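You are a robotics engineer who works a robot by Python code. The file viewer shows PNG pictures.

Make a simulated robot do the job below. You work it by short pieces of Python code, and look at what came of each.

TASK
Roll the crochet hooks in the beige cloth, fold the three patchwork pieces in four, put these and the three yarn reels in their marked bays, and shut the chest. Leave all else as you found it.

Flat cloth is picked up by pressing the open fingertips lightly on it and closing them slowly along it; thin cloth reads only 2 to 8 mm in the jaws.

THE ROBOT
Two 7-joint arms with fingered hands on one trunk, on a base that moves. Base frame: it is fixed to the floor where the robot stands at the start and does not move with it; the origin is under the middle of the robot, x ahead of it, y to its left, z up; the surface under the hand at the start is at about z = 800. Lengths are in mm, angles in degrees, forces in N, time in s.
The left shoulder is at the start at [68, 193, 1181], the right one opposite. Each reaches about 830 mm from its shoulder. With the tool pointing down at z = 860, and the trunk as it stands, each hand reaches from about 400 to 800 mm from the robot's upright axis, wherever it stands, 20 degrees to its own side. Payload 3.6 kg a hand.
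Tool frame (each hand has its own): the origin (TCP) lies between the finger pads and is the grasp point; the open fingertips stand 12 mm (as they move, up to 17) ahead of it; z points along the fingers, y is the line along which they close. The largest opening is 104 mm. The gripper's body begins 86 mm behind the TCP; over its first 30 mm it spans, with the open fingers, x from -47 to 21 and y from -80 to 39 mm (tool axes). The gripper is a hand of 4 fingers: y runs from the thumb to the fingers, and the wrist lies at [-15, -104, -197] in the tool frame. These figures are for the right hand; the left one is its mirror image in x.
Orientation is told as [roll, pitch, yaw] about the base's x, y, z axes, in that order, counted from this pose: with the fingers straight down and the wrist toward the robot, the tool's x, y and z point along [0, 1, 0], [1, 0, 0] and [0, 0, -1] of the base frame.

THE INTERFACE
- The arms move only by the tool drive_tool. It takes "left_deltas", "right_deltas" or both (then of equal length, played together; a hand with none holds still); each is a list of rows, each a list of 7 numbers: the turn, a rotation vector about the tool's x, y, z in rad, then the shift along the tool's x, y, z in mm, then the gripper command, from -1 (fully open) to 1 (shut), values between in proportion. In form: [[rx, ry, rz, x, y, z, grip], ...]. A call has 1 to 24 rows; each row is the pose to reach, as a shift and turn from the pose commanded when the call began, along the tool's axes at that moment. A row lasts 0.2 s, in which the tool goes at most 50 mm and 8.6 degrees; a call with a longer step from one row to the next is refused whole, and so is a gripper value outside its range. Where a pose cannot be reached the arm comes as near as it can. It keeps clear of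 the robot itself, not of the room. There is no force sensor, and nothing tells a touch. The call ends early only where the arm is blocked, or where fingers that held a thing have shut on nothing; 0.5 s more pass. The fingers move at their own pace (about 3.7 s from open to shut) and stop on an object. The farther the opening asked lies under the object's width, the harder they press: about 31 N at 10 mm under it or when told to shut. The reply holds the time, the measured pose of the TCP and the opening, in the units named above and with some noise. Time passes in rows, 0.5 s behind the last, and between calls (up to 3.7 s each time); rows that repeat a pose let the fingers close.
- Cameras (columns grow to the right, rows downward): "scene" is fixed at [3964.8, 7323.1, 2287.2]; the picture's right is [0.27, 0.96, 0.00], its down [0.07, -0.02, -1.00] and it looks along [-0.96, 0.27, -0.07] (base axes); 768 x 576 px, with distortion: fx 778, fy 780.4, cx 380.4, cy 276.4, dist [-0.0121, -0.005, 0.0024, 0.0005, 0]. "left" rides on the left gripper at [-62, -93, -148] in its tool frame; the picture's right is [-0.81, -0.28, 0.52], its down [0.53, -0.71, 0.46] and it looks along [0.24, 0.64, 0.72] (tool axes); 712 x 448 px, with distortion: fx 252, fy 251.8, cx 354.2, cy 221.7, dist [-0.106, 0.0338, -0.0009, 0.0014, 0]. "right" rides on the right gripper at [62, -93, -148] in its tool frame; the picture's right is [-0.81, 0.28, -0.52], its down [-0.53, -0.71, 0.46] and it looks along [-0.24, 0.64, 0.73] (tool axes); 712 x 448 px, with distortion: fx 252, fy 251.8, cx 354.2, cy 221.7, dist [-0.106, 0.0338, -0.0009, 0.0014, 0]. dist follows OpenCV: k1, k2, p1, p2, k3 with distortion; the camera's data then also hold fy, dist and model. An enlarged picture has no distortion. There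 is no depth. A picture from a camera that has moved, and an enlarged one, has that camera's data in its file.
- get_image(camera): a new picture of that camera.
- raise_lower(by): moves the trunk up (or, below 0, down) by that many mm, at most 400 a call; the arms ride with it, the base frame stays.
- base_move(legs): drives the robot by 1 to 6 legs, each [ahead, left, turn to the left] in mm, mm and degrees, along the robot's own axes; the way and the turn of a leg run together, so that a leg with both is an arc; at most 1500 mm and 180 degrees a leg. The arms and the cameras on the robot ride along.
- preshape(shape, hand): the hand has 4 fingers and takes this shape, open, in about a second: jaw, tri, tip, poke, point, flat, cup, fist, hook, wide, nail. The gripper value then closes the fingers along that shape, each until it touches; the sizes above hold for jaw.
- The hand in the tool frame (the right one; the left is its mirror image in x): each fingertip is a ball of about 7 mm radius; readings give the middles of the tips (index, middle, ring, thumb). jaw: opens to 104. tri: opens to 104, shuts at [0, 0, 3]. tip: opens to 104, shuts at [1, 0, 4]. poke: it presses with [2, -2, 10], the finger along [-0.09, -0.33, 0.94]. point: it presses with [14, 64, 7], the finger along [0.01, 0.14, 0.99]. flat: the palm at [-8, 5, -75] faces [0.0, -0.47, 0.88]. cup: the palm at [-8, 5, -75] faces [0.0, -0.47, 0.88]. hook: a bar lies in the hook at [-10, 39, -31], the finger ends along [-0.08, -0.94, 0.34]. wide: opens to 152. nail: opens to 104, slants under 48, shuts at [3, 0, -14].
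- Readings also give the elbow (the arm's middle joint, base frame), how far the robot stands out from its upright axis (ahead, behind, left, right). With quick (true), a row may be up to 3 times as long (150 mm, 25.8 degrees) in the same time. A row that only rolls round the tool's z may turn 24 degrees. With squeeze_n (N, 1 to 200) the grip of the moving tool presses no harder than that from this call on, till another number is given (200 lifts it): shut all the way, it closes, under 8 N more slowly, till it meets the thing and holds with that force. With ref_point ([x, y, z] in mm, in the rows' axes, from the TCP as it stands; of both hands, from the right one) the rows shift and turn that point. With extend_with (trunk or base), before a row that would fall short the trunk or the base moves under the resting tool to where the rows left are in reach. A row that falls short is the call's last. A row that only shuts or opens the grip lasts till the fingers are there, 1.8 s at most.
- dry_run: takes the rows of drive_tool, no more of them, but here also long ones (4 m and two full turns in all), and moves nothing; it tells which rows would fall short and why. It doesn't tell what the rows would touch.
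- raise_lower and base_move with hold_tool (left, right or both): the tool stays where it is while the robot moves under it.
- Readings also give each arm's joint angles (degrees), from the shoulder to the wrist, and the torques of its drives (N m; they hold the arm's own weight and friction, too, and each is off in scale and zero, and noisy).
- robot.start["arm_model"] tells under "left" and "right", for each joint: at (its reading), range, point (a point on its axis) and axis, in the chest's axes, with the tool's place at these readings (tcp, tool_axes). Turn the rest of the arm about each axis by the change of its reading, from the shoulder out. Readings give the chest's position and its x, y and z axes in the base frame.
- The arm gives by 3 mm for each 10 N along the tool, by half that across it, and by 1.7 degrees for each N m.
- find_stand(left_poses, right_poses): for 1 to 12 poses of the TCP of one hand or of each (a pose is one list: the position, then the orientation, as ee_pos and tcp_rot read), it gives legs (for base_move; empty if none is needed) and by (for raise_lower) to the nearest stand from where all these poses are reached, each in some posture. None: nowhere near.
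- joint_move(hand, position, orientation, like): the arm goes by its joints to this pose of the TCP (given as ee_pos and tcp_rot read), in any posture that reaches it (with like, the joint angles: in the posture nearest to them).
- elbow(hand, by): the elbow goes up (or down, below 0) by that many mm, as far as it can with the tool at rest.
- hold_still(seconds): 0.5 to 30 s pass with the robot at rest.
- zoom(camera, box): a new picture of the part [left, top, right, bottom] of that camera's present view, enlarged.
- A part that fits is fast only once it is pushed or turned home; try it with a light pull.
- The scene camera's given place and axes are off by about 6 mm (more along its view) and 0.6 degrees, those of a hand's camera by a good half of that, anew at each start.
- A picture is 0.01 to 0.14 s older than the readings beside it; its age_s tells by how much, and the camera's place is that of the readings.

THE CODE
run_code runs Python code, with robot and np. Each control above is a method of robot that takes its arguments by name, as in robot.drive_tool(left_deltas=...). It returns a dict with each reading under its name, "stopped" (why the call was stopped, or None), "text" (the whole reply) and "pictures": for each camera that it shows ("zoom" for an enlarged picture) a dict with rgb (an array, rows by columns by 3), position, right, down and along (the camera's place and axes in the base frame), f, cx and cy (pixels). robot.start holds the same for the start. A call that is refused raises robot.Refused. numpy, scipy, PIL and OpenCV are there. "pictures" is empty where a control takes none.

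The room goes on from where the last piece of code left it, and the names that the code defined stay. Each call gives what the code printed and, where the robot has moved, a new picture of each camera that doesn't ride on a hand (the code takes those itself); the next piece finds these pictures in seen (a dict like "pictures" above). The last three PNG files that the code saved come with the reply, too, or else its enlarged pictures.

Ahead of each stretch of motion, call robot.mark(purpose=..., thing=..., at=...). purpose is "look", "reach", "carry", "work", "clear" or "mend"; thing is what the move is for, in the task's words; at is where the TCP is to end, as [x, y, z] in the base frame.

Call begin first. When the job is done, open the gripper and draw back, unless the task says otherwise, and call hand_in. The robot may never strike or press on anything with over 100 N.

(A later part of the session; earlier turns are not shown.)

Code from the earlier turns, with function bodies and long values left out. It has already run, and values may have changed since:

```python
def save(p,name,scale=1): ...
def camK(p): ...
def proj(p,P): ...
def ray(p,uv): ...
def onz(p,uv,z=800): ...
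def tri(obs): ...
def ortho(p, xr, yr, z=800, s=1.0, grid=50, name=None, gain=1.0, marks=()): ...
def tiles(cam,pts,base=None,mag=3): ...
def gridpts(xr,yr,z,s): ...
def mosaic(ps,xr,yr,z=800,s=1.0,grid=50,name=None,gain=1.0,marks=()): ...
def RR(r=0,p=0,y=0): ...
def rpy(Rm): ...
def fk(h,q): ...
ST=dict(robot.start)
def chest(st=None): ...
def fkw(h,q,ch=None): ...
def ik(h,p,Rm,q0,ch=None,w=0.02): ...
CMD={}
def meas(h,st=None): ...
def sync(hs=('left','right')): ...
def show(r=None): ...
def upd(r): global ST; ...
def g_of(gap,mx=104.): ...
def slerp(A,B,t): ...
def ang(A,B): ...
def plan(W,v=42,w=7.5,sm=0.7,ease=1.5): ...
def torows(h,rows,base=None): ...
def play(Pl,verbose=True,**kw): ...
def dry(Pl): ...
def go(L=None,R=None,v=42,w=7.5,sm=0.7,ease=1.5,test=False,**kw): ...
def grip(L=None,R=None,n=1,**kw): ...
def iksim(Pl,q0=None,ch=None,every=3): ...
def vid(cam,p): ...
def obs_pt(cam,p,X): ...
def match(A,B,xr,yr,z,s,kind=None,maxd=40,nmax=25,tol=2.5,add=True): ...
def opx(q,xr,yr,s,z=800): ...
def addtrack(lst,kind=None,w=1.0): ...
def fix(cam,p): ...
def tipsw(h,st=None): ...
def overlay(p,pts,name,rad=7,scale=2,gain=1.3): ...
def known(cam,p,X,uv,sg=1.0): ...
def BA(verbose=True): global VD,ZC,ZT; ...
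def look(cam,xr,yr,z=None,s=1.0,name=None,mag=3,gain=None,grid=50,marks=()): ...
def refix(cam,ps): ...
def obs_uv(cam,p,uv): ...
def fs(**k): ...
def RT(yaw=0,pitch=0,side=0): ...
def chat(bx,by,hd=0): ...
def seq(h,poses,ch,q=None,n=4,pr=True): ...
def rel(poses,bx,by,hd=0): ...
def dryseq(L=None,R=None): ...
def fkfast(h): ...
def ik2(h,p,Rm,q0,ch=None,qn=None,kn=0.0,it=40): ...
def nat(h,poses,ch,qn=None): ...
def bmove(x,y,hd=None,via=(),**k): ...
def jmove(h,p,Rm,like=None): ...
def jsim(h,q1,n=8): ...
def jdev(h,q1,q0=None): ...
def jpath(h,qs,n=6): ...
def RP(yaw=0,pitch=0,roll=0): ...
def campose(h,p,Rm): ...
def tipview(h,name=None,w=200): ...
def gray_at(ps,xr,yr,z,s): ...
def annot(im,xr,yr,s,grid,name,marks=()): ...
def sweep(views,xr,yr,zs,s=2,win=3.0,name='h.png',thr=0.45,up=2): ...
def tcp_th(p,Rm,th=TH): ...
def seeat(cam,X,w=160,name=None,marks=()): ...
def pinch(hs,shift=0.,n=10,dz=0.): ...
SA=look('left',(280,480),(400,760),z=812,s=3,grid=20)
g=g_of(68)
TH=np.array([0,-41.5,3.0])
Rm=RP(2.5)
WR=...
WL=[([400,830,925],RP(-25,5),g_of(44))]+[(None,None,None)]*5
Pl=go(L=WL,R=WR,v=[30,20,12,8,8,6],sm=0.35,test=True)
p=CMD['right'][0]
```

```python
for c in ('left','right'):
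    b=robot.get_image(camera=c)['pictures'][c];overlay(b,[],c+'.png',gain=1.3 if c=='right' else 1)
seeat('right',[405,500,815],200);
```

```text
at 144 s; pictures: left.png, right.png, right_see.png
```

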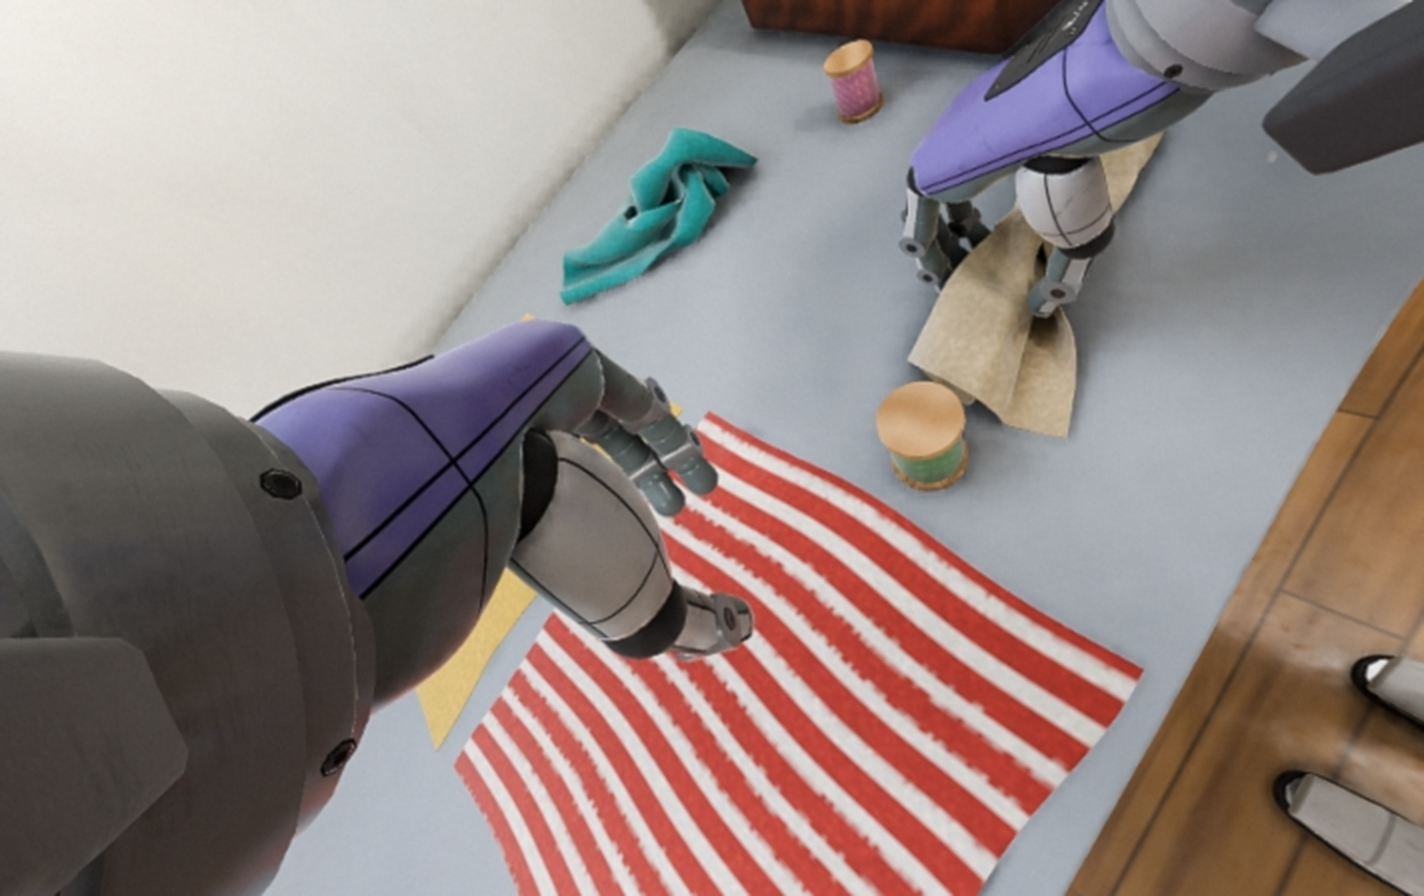

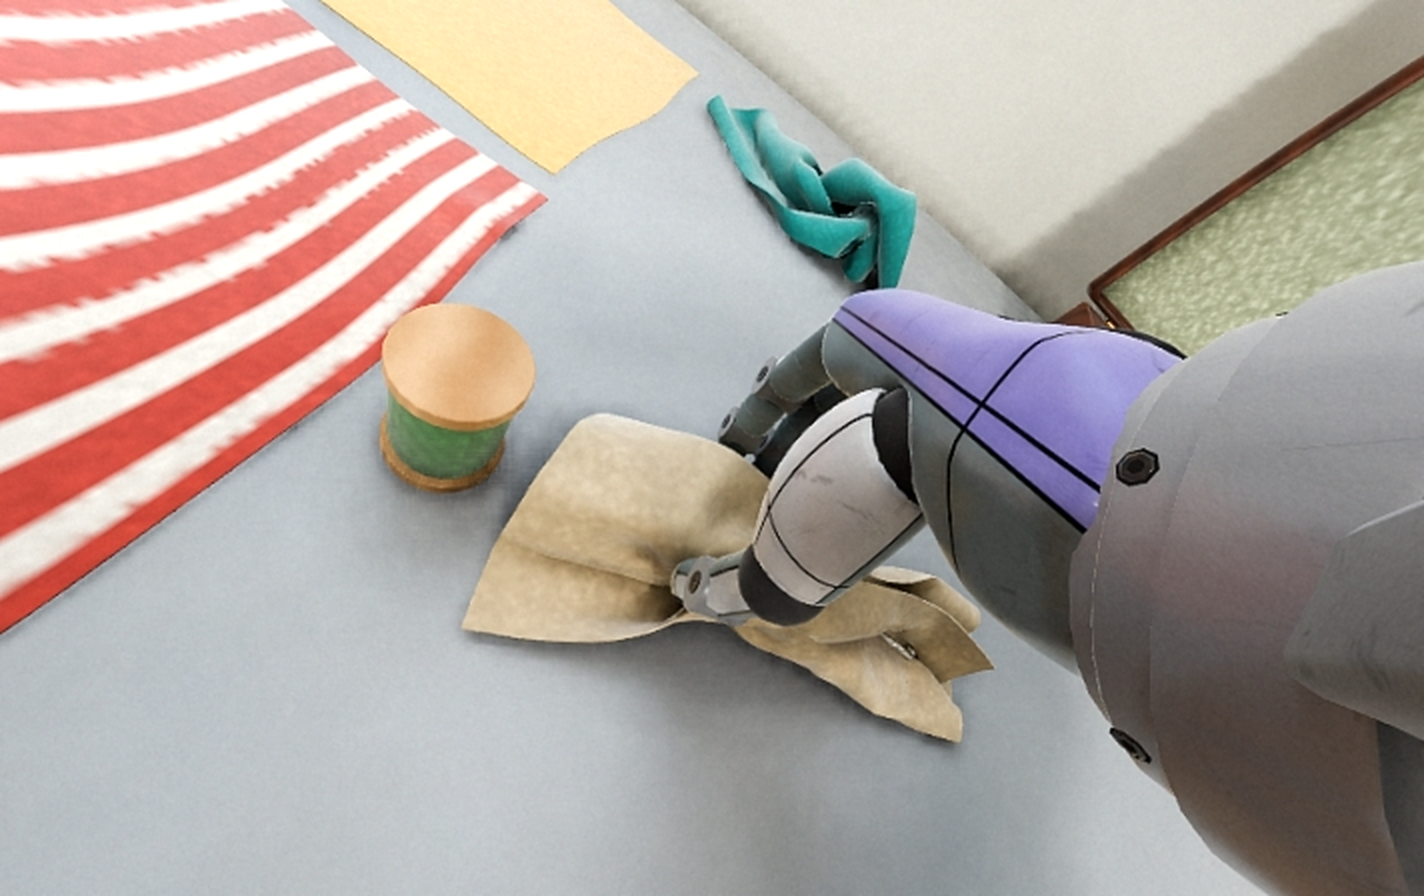

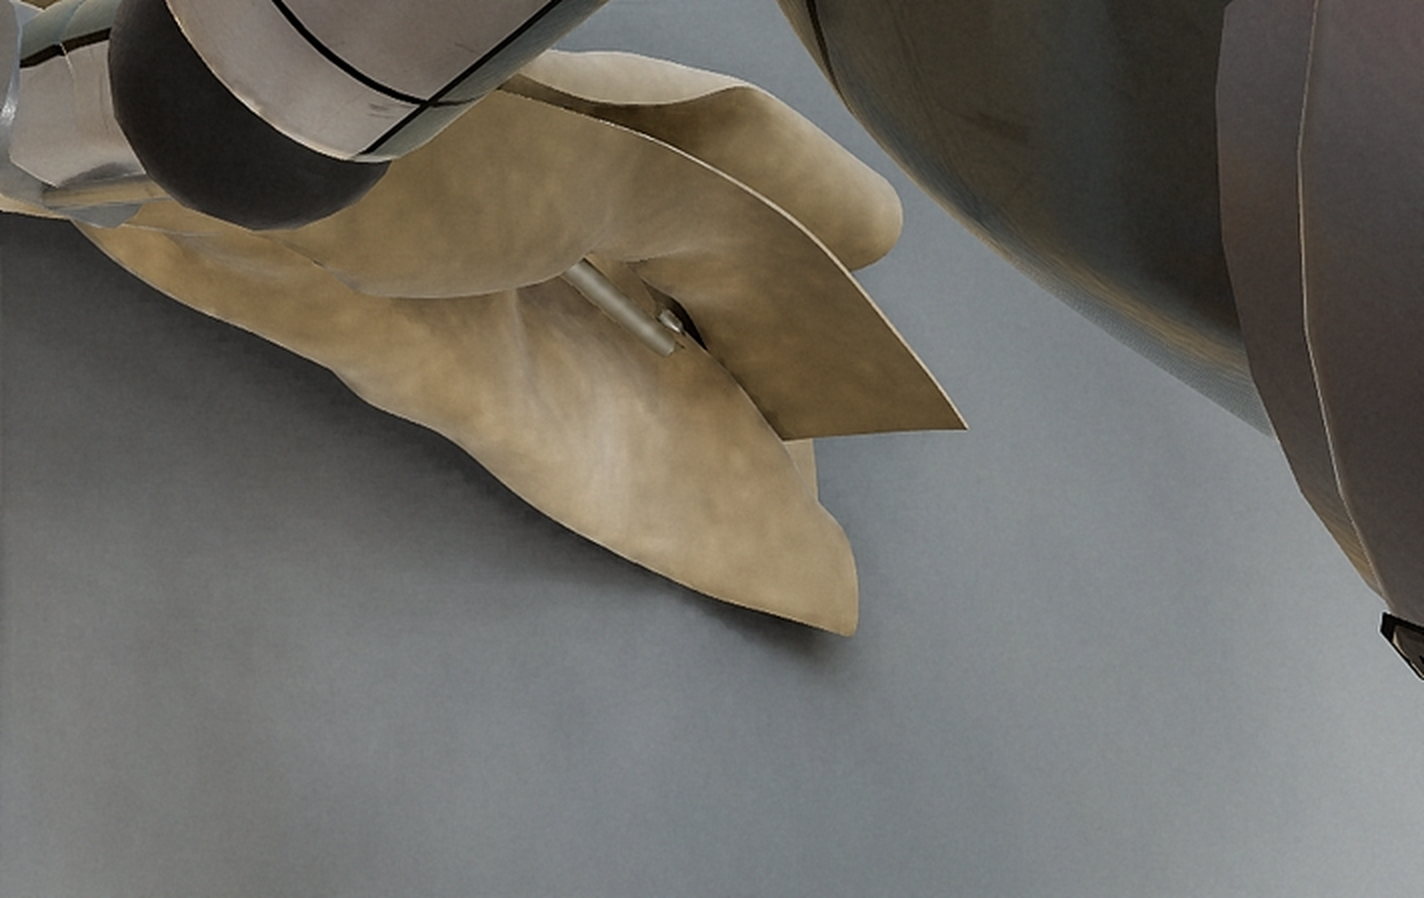

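```python
z1=seeat('right',[400,510,820],110,name='a.png');z2=tipview('right',w=380,name='b.png');z3=seeat('left',[405,560,820],240,name='c.png')
```

```text
at 152 s; pictures: a.png, b.png, c.png
```

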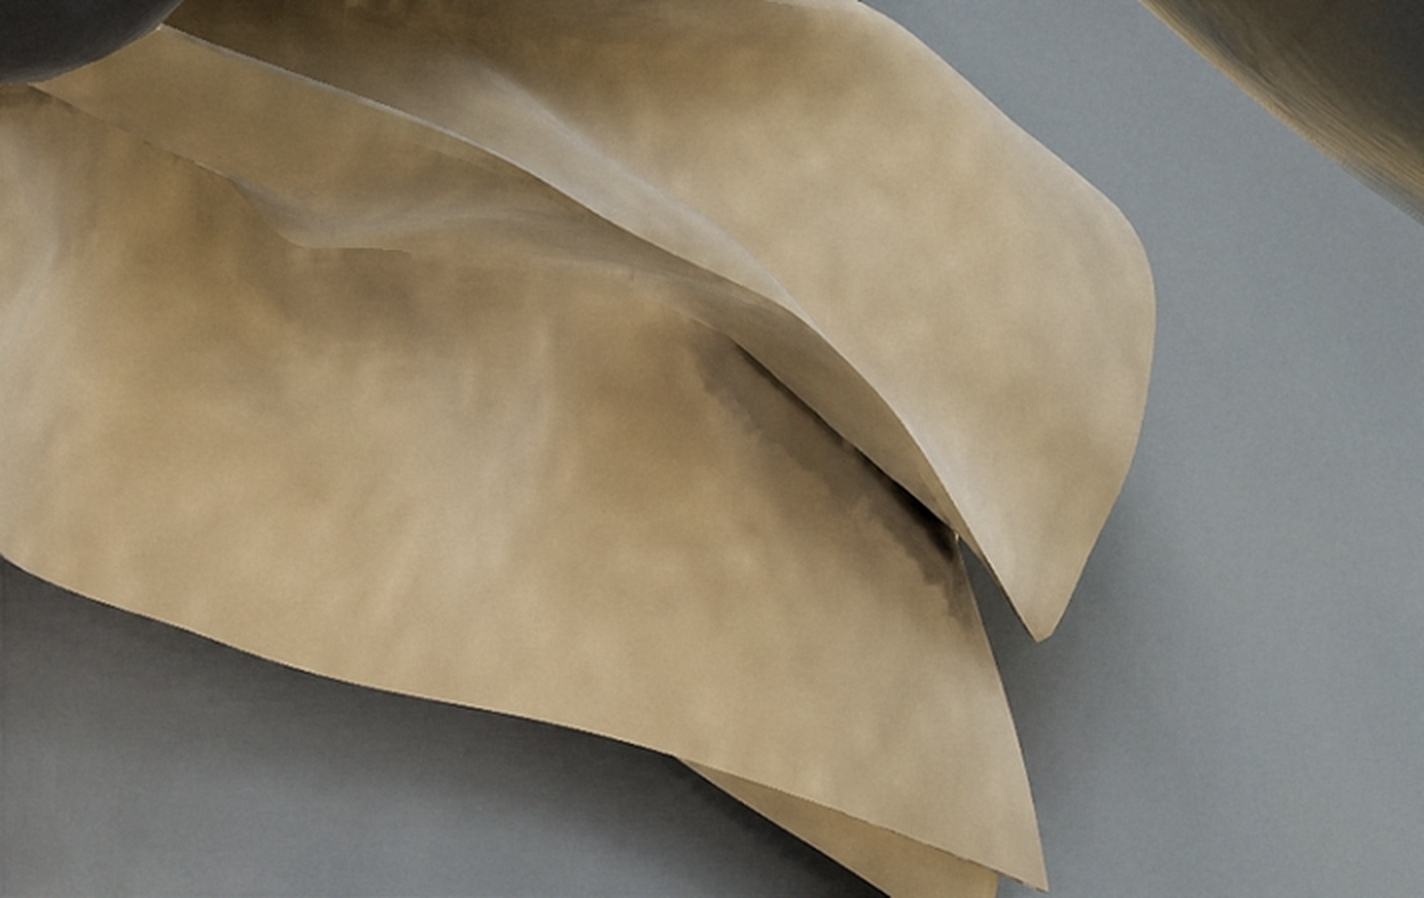

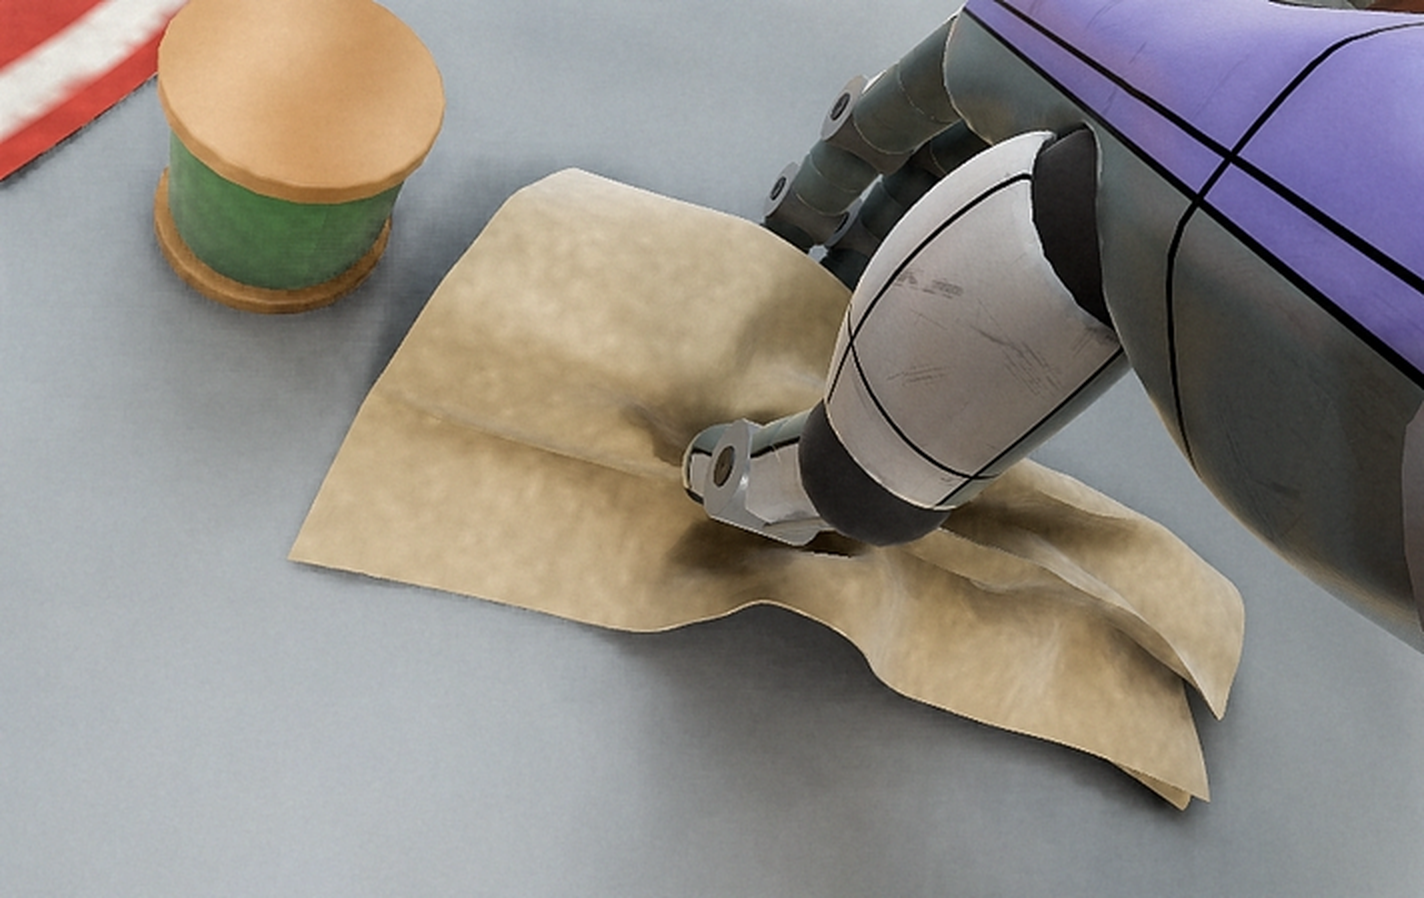

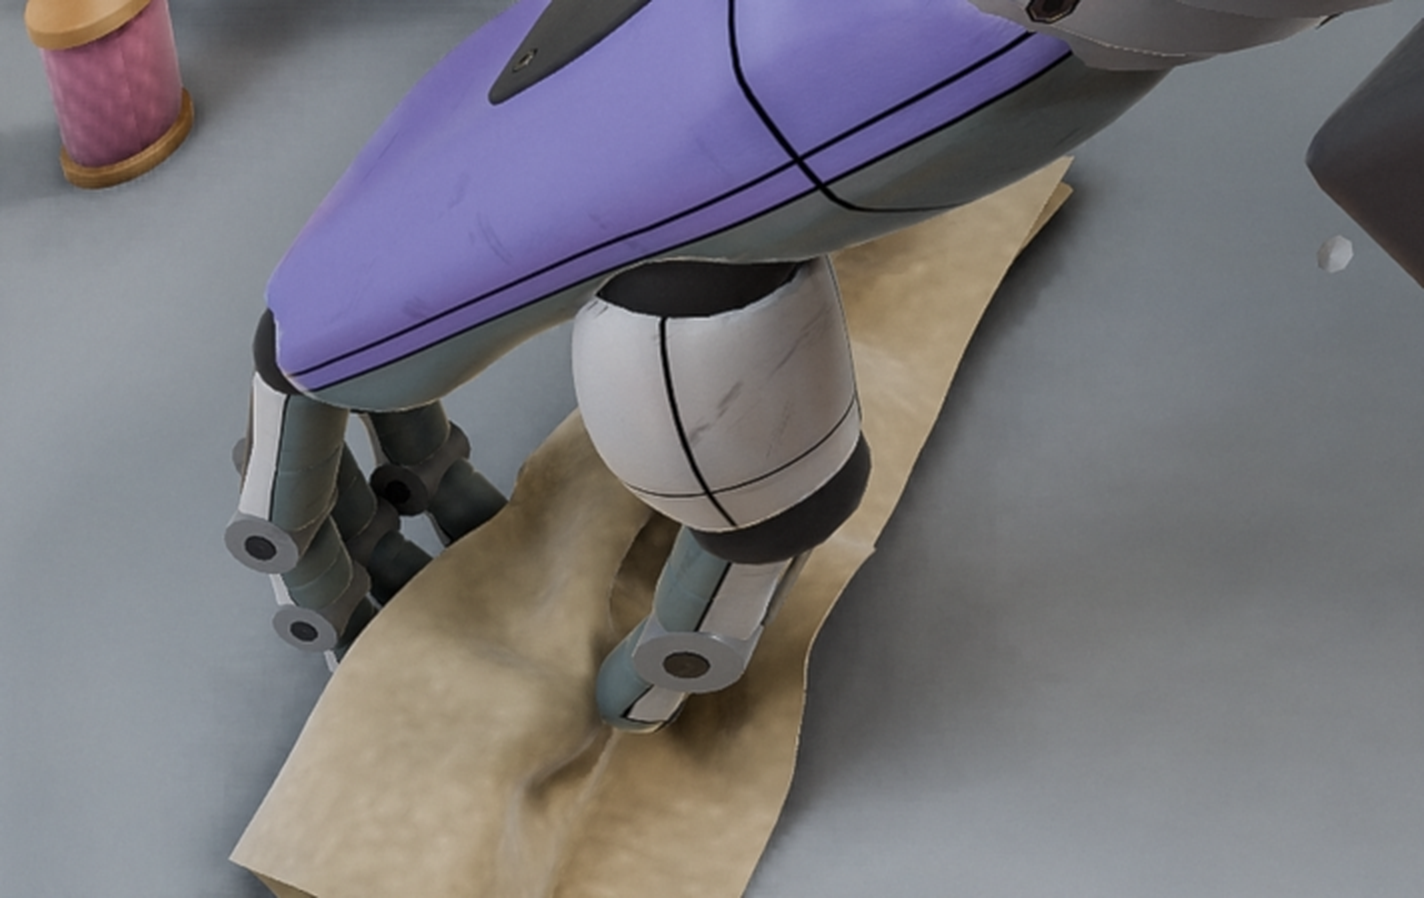

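```python
go(R=[([425,615,868],None,None),([415,612,872],None,None),([375,612,845],None,None),([352,612,816],None,None)],v=[22,15,20,16],squeeze_n=8,sm=0.5)
grip(R=g_of(62))
robot.mark(purpose='clear',thing='roll of crochet hooks',at=[400,470,920])
go(R=[([352,612,860],None,None),([385,470,925],RP(14,10),None)],L=[(None,None,None),([380,690,925],RP(-10,10),None)],v=[20,35])
SA=look('left',(270,480),(400,760),z=812,s=3,grid=20);SB=look('right',(270,480),(400,760),z=812,s=3,grid=20)
```

```text
NOTE ["right joints allow a turn about the tool's z of: [100.0, -70.0]"]
right rows 9 at [355.  613.1 823.2] [0.4, -0.8, 2.4] err [3.  1.1 7.2] 0.9 gap 23.5 q [99, 14, -102, 106, 30, -84, 100]
NOTE ["right joints allow a turn about the tool's z of: [100.0, -70.0]"]
right rows 1 at [353.6 612.8 822.6] [0.1, -1.3, 2.4] err [1.6 0.8 6.6] 1.3 gap 66.4 q [99, 14, -102, 106, 30, -85, 100]
NOTE ["left joints allow a turn about the tool's z of: [200.0, -150.0]", "right joints allow a turn about the tool's z of: [150.0, -200.0]"]
left rows 9 at [379.2 690.3 925.2] [-1.6, 10.0, -9.9] err [-0.8  0.3  0.2] 0.3 gap 40.8 q [131, 49, -115, 117, 66, -58, 67]
right rows 9 at [385.2 470.6 925.8] [2.7, 9.5, 14.3] err [0.2 0.6 0.8] 0.3 gap 61.3 q [112, 44, -92, 115, 61, -71, 64]
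at 162 s; pictures: scene, left_map.png, right_map.png
```

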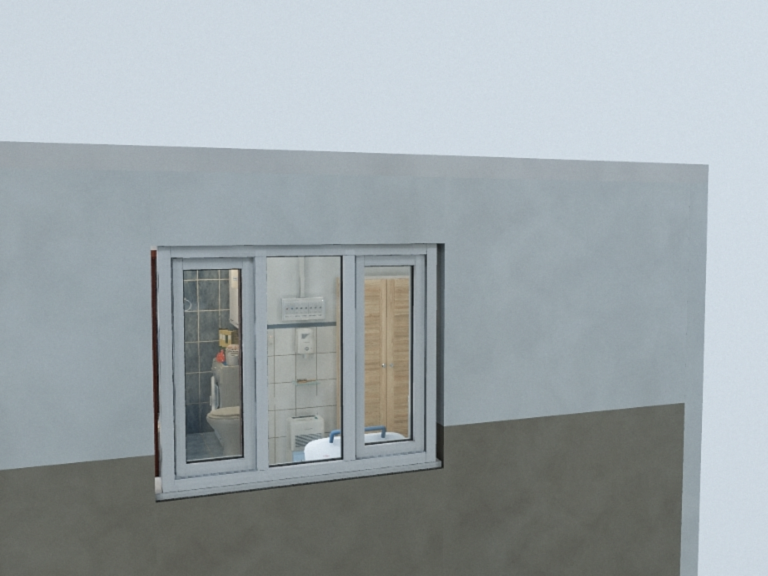

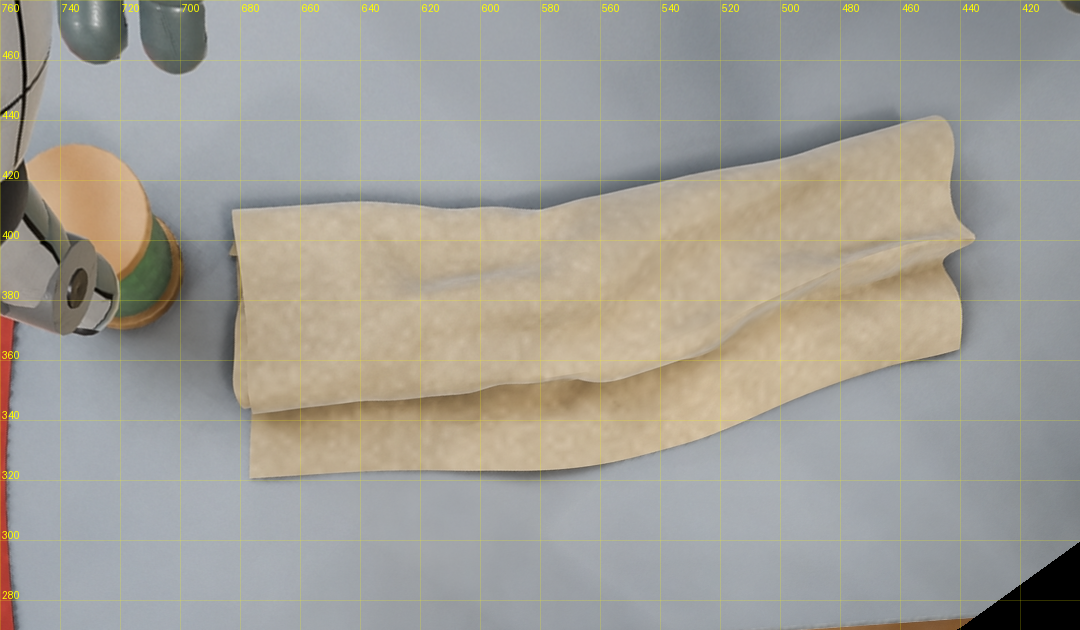

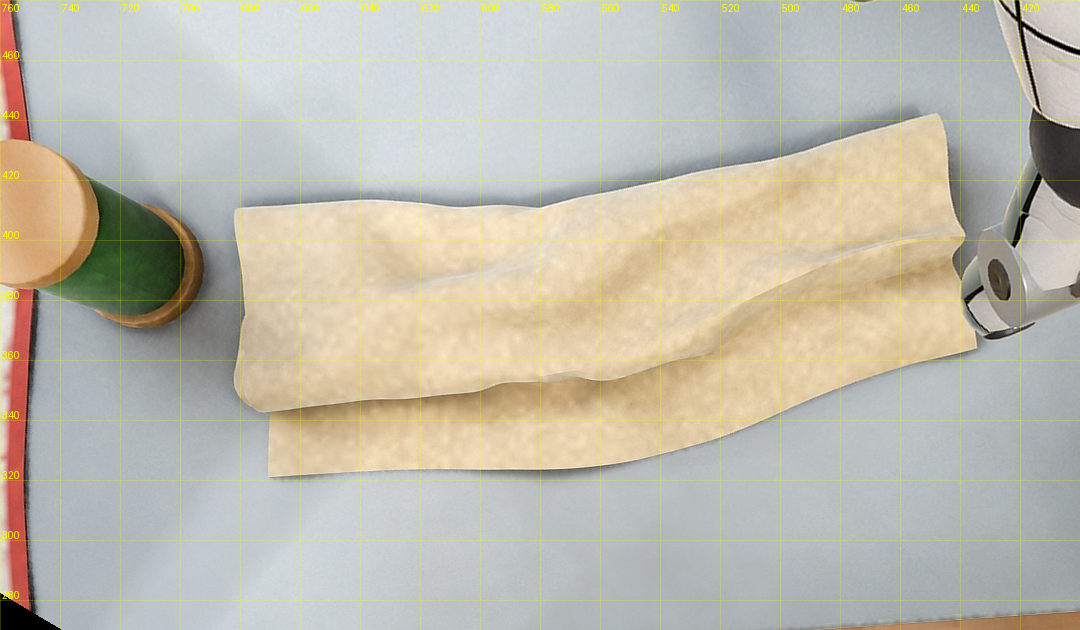

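```python
HZ=sweep([SA,SB],(300,460),(420,710),np.arange(796,850,1.0))
seeat('left',[380,640,812],130,name='a.png');seeat('right',[395,500,812],150,name='b.png');
```

```text
at 162 s; pictures: h.png, a.png, b.png
```

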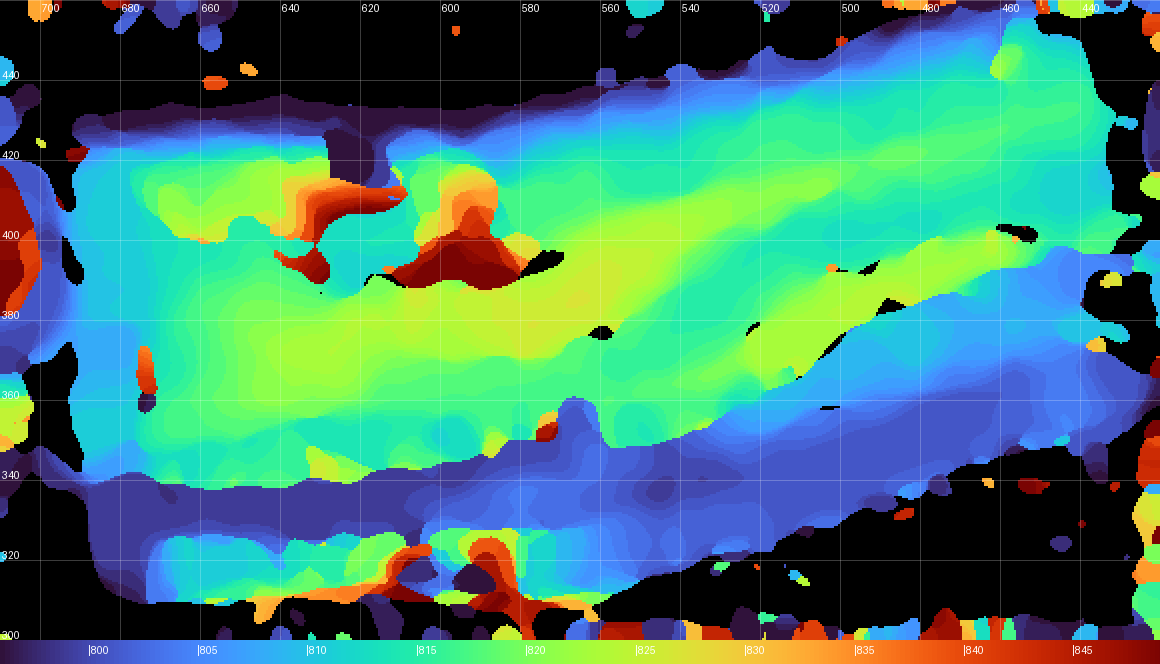

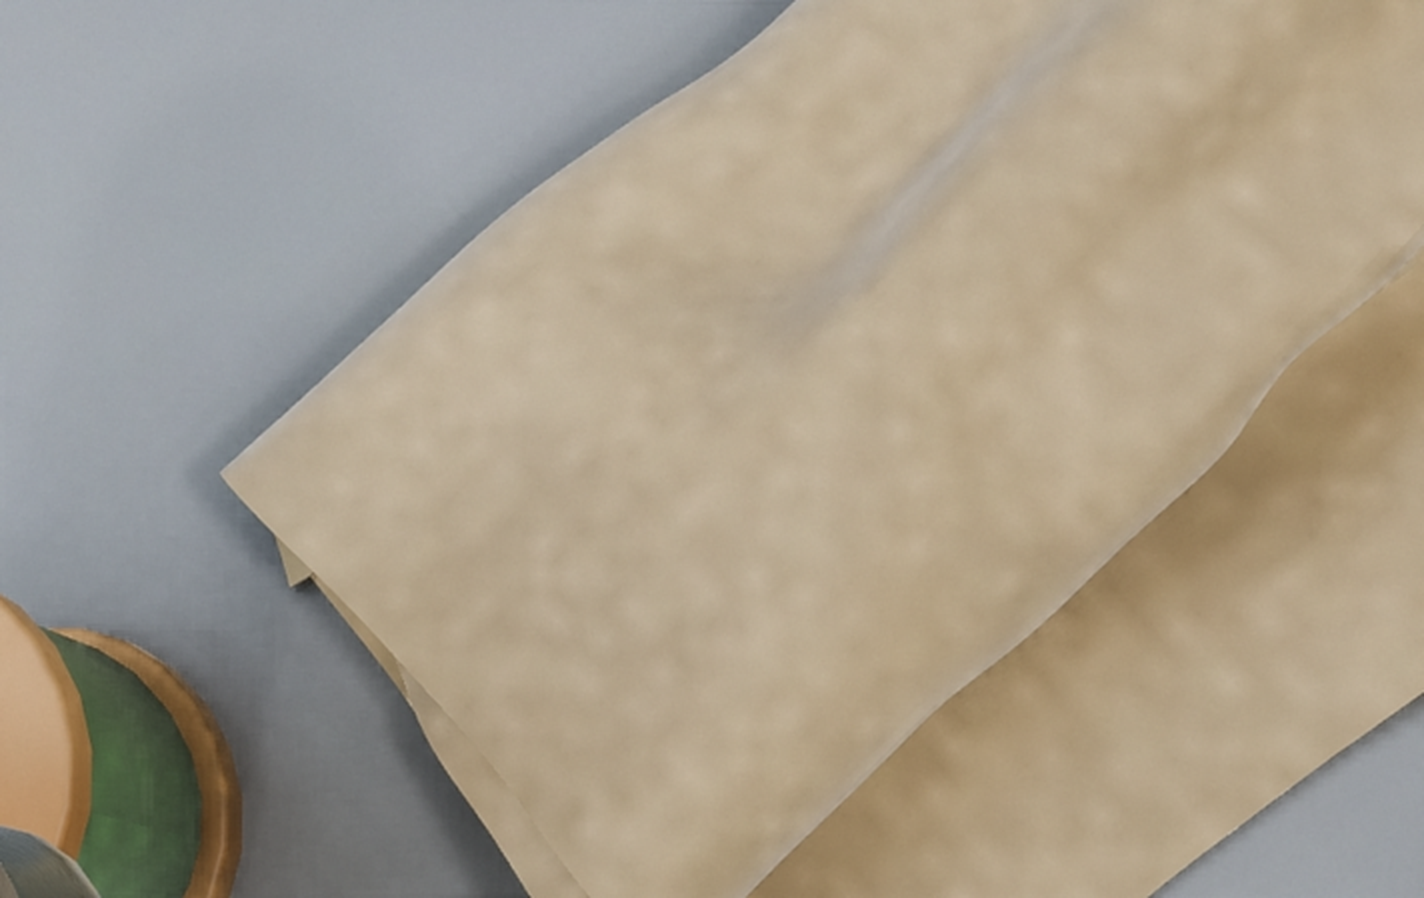

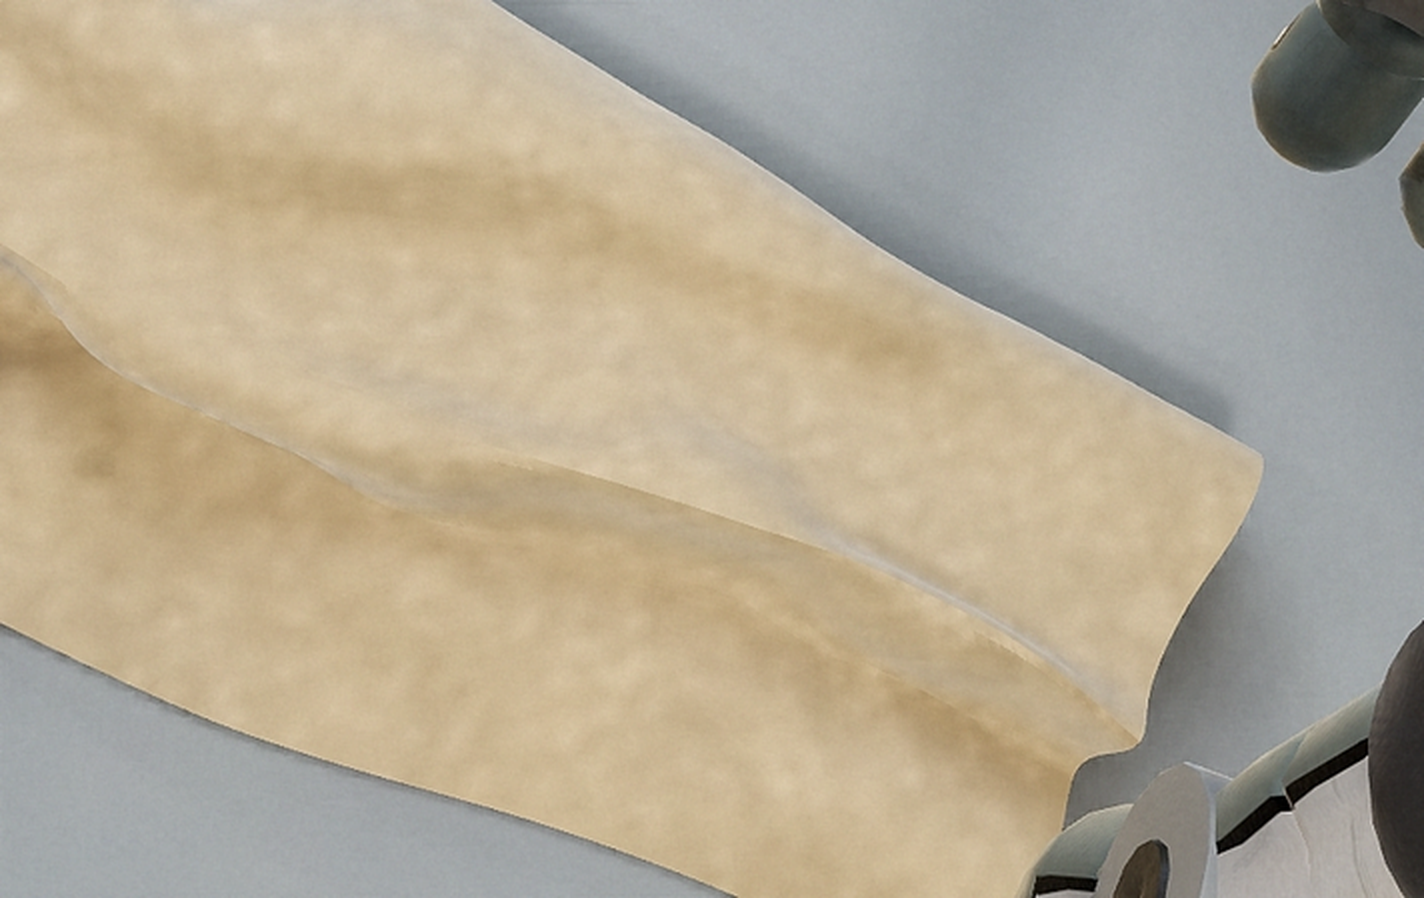

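```python
robot.mark(purpose='mend',thing='roll of crochet hooks, open the loose wrap',at=[391,480,824])
print([(x,HZ(x,480),HZ(x,465),HZ(x,495)) for x in range(360,420,5)])
Rm=RP(19,-5)
go(R=[([391,480,860],Rm,g_of(30)),([391,480,824],None,None)],v=[25,10])
tipview('right',w=240,name='a.png')
pinch(['right'],n=7)
tipview('right',w=240,name='b.png')
go(R=[([396,481,850],None,None),([412,482,868],RP(17,5),None)],v=[10,14])
tipview('right',w=420,name='c.png');
```

```text
[(360, 802.0, 801.0, 805.0), (365, 807.0, 803.0, 808.0), (370, 810.0, 806.0, 809.0), (375, 810.0, 808.0, 809.0), (380, 810.0, 808.0, 823.0), (385, 822.0, 810.0, 824.0), (390, 823.0, 812.0, 822.0), (395, 822.0, 822.0, 815.0), (400, 814.0, 821.0, 813.0), (405, 813.0, 816.0, 814.0), (410, 815.0, 814.0, 816.0), (415, 817.0, 815.0, 818.0)]
NOTE ["right joints allow a turn about the tool's z of: [120.0, -40.0]"]
right rows 8 at [390.7 480.2 823.7] [-1.7, -4.8, 19.1] err [-0.3  0.2 -0.3] 0.1 gap 31.6 q [98, 43, -101, 116, 24, -60, 75]
NOTE ["right joints allow a turn about the tool's z of: [120.0, -40.0]"]
right rows 7 at [390.7 480.2 823.8] [-1.7, -4.8, 19.1] err [-0.3  0.2 -0.2] 0.1 gap 1.9 q [98, 43, -101, 116, 24, -60, 75]
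NOTE ["right joints allow a turn about the tool's z of: [140.0, -180.0]"]
right rows 6 at [412.  482.2 868. ] [1.4, 4.6, 17.0] err [0.  0.2 0. ] 0.2 gap 1.1 q [107, 40, -98, 109, 49, -61, 65]
at 169 s; pictures: scene, a.png, b.png, c.png
```

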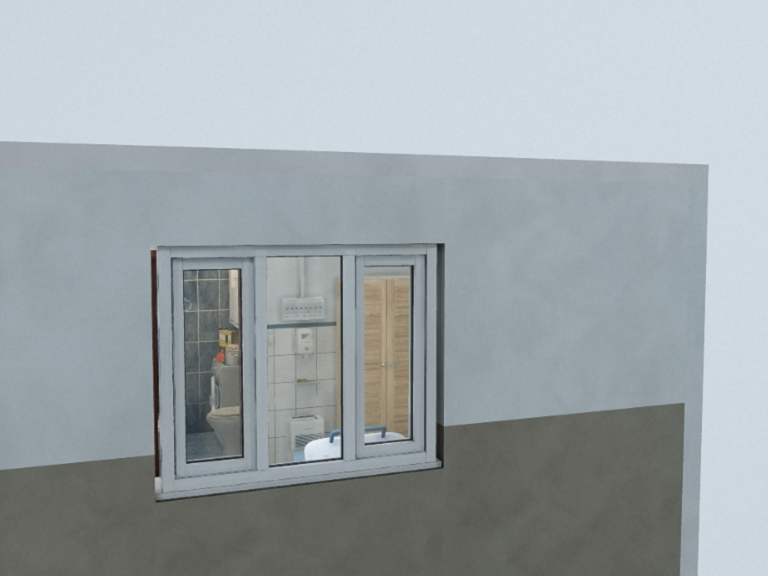

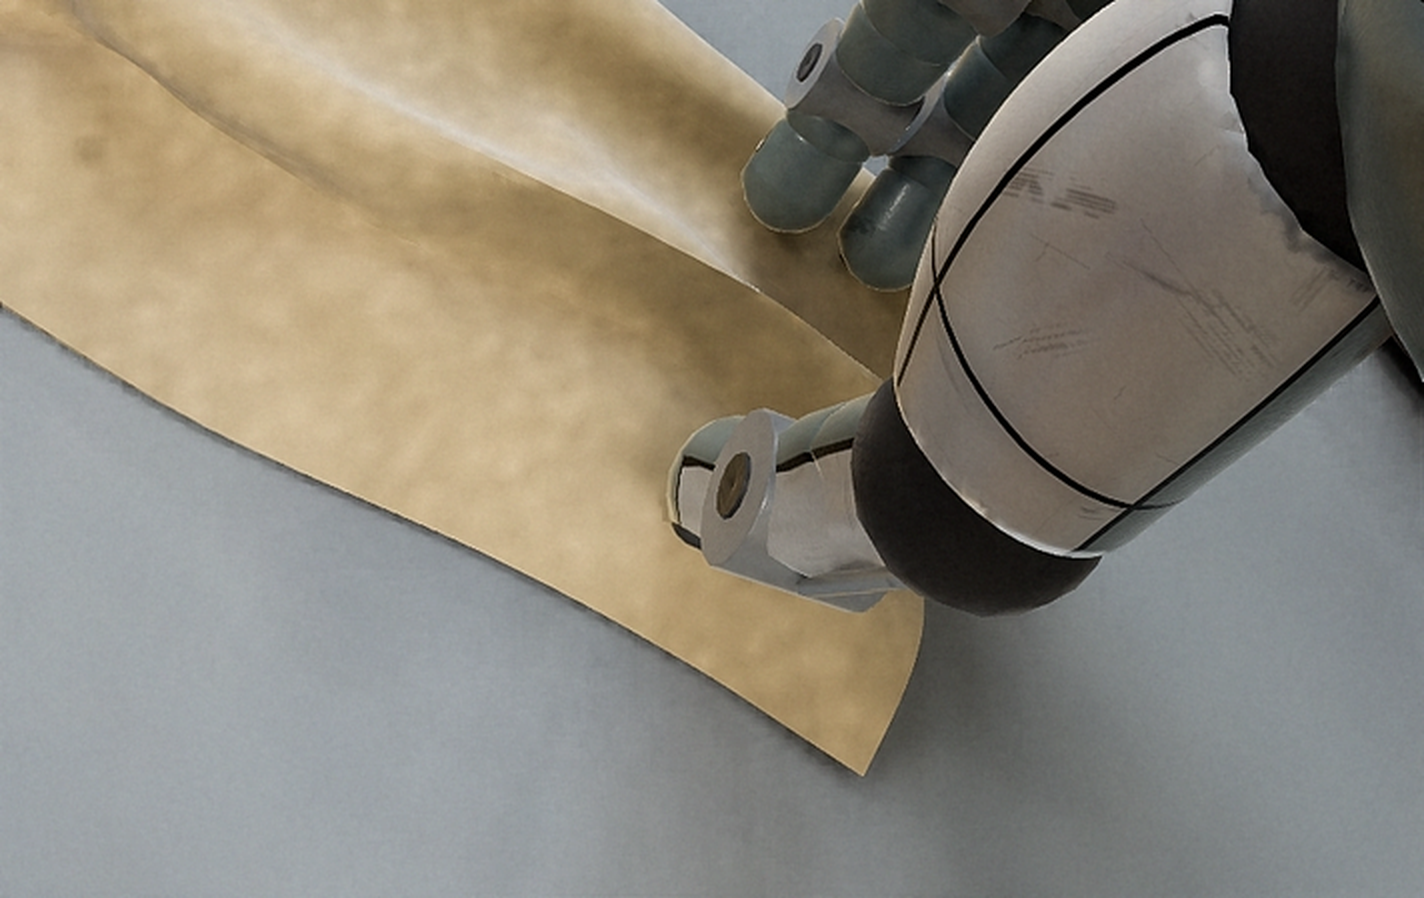

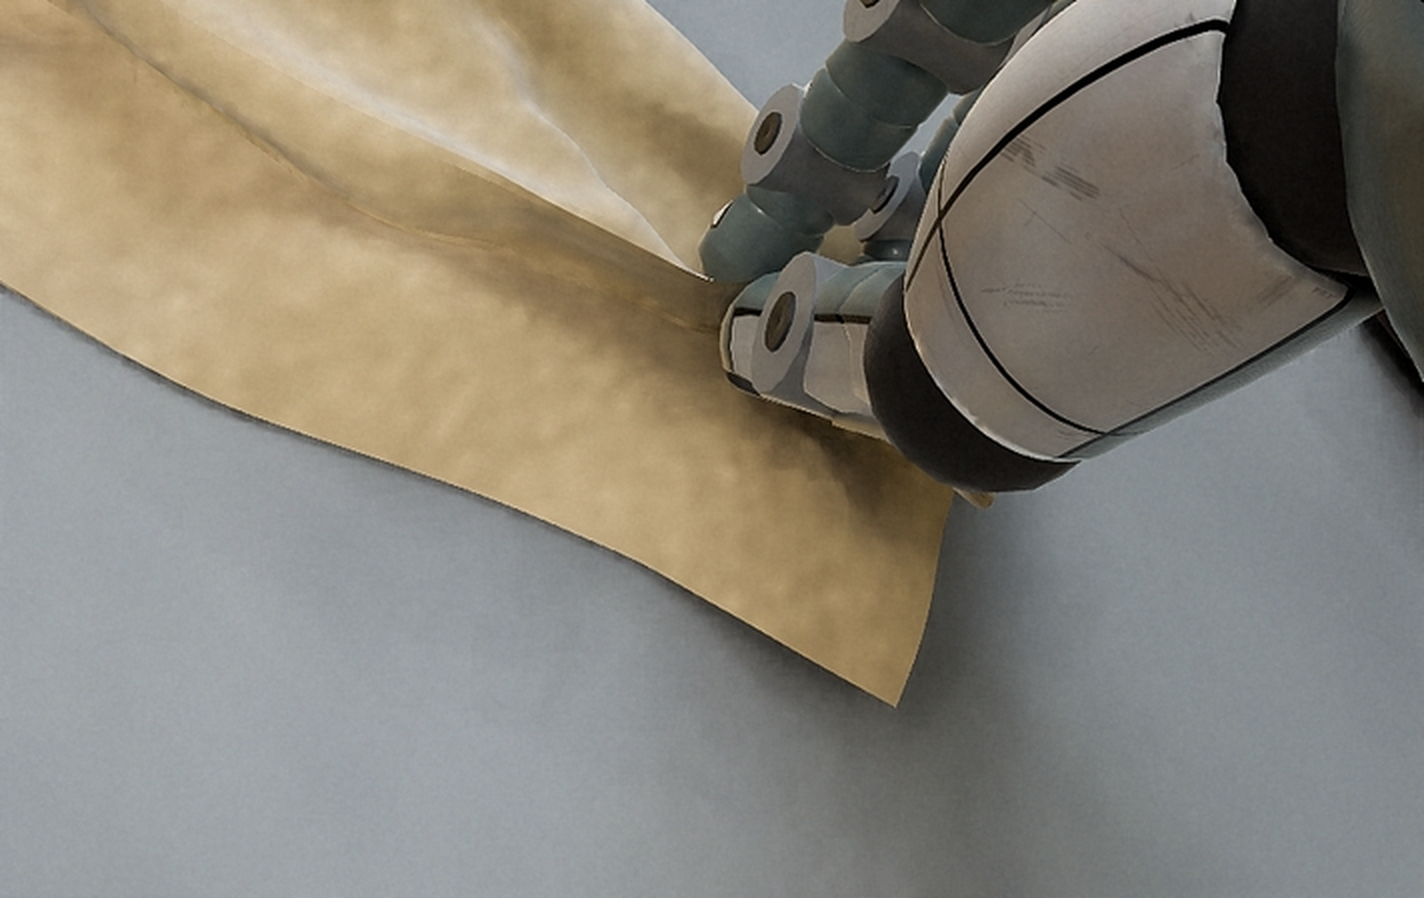

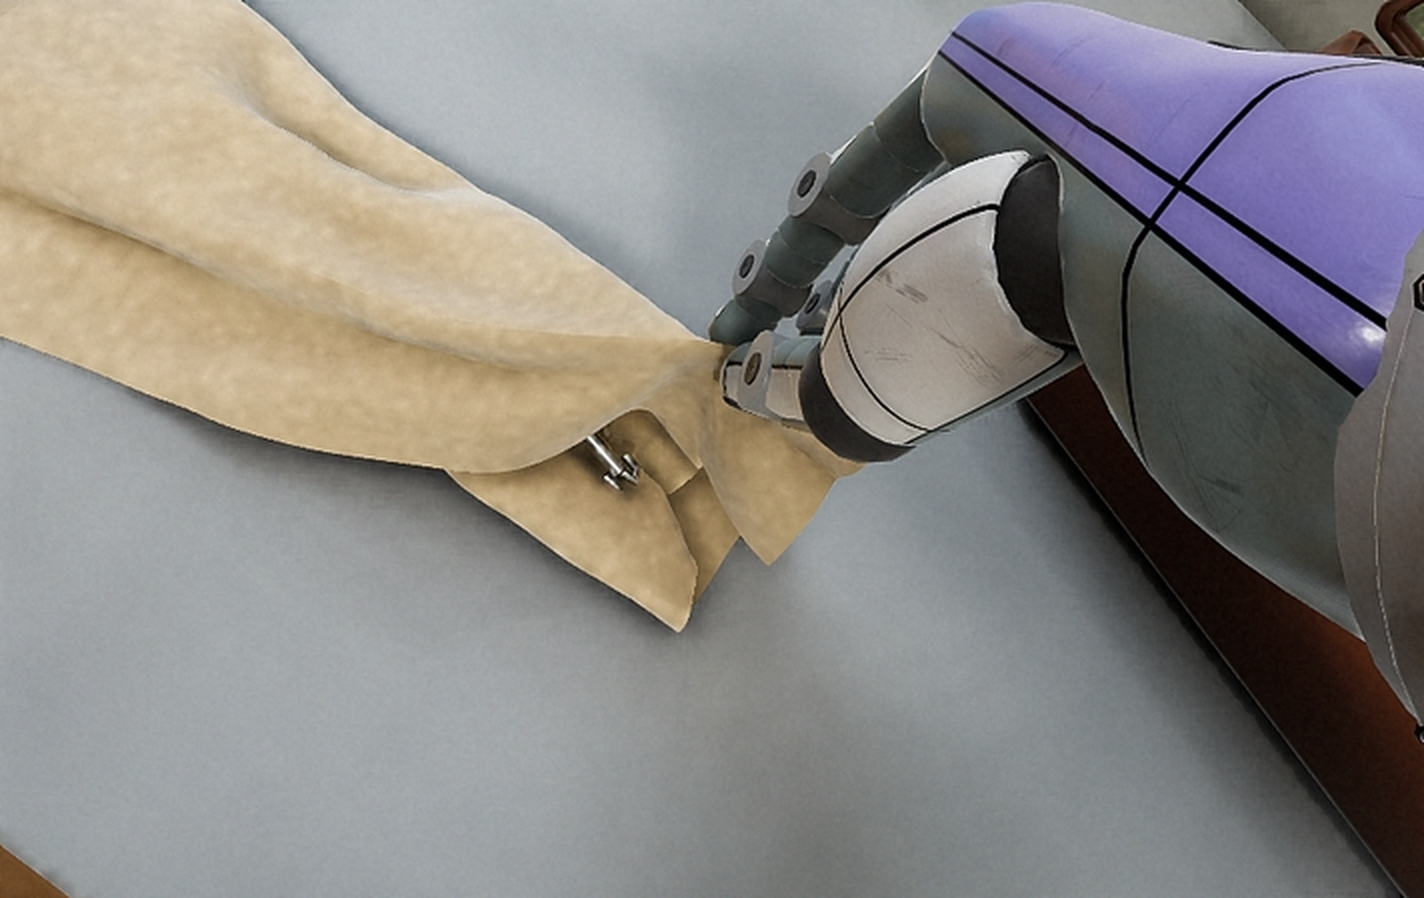

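```python
go(R=[([450,482,868],RP(15,12),None),([488,482,845],RP(14,22),None)],v=14)
SA=look('left',(270,540),(400,760),z=812,s=3,grid=20);SB=look('right',(270,540),(400,760),z=812,s=3,grid=20)
HZ=sweep([SA,SB],(300,520),(420,710),np.arange(796,866,1.0))
```

```text
NOTE ["right joints allow a turn about the tool's z of: [70.0, -50.0]"]
right rows 8 at [487.9 481.9 845.4] [5.8, 21.1, 15.2] err [-0.1 -0.1  0.4] 0.3 gap 1.1 q [107, 24, -94, 68, 80, -62, 35]
at 171 s; pictures: scene, left_map.png, right_map.png, h.png
```

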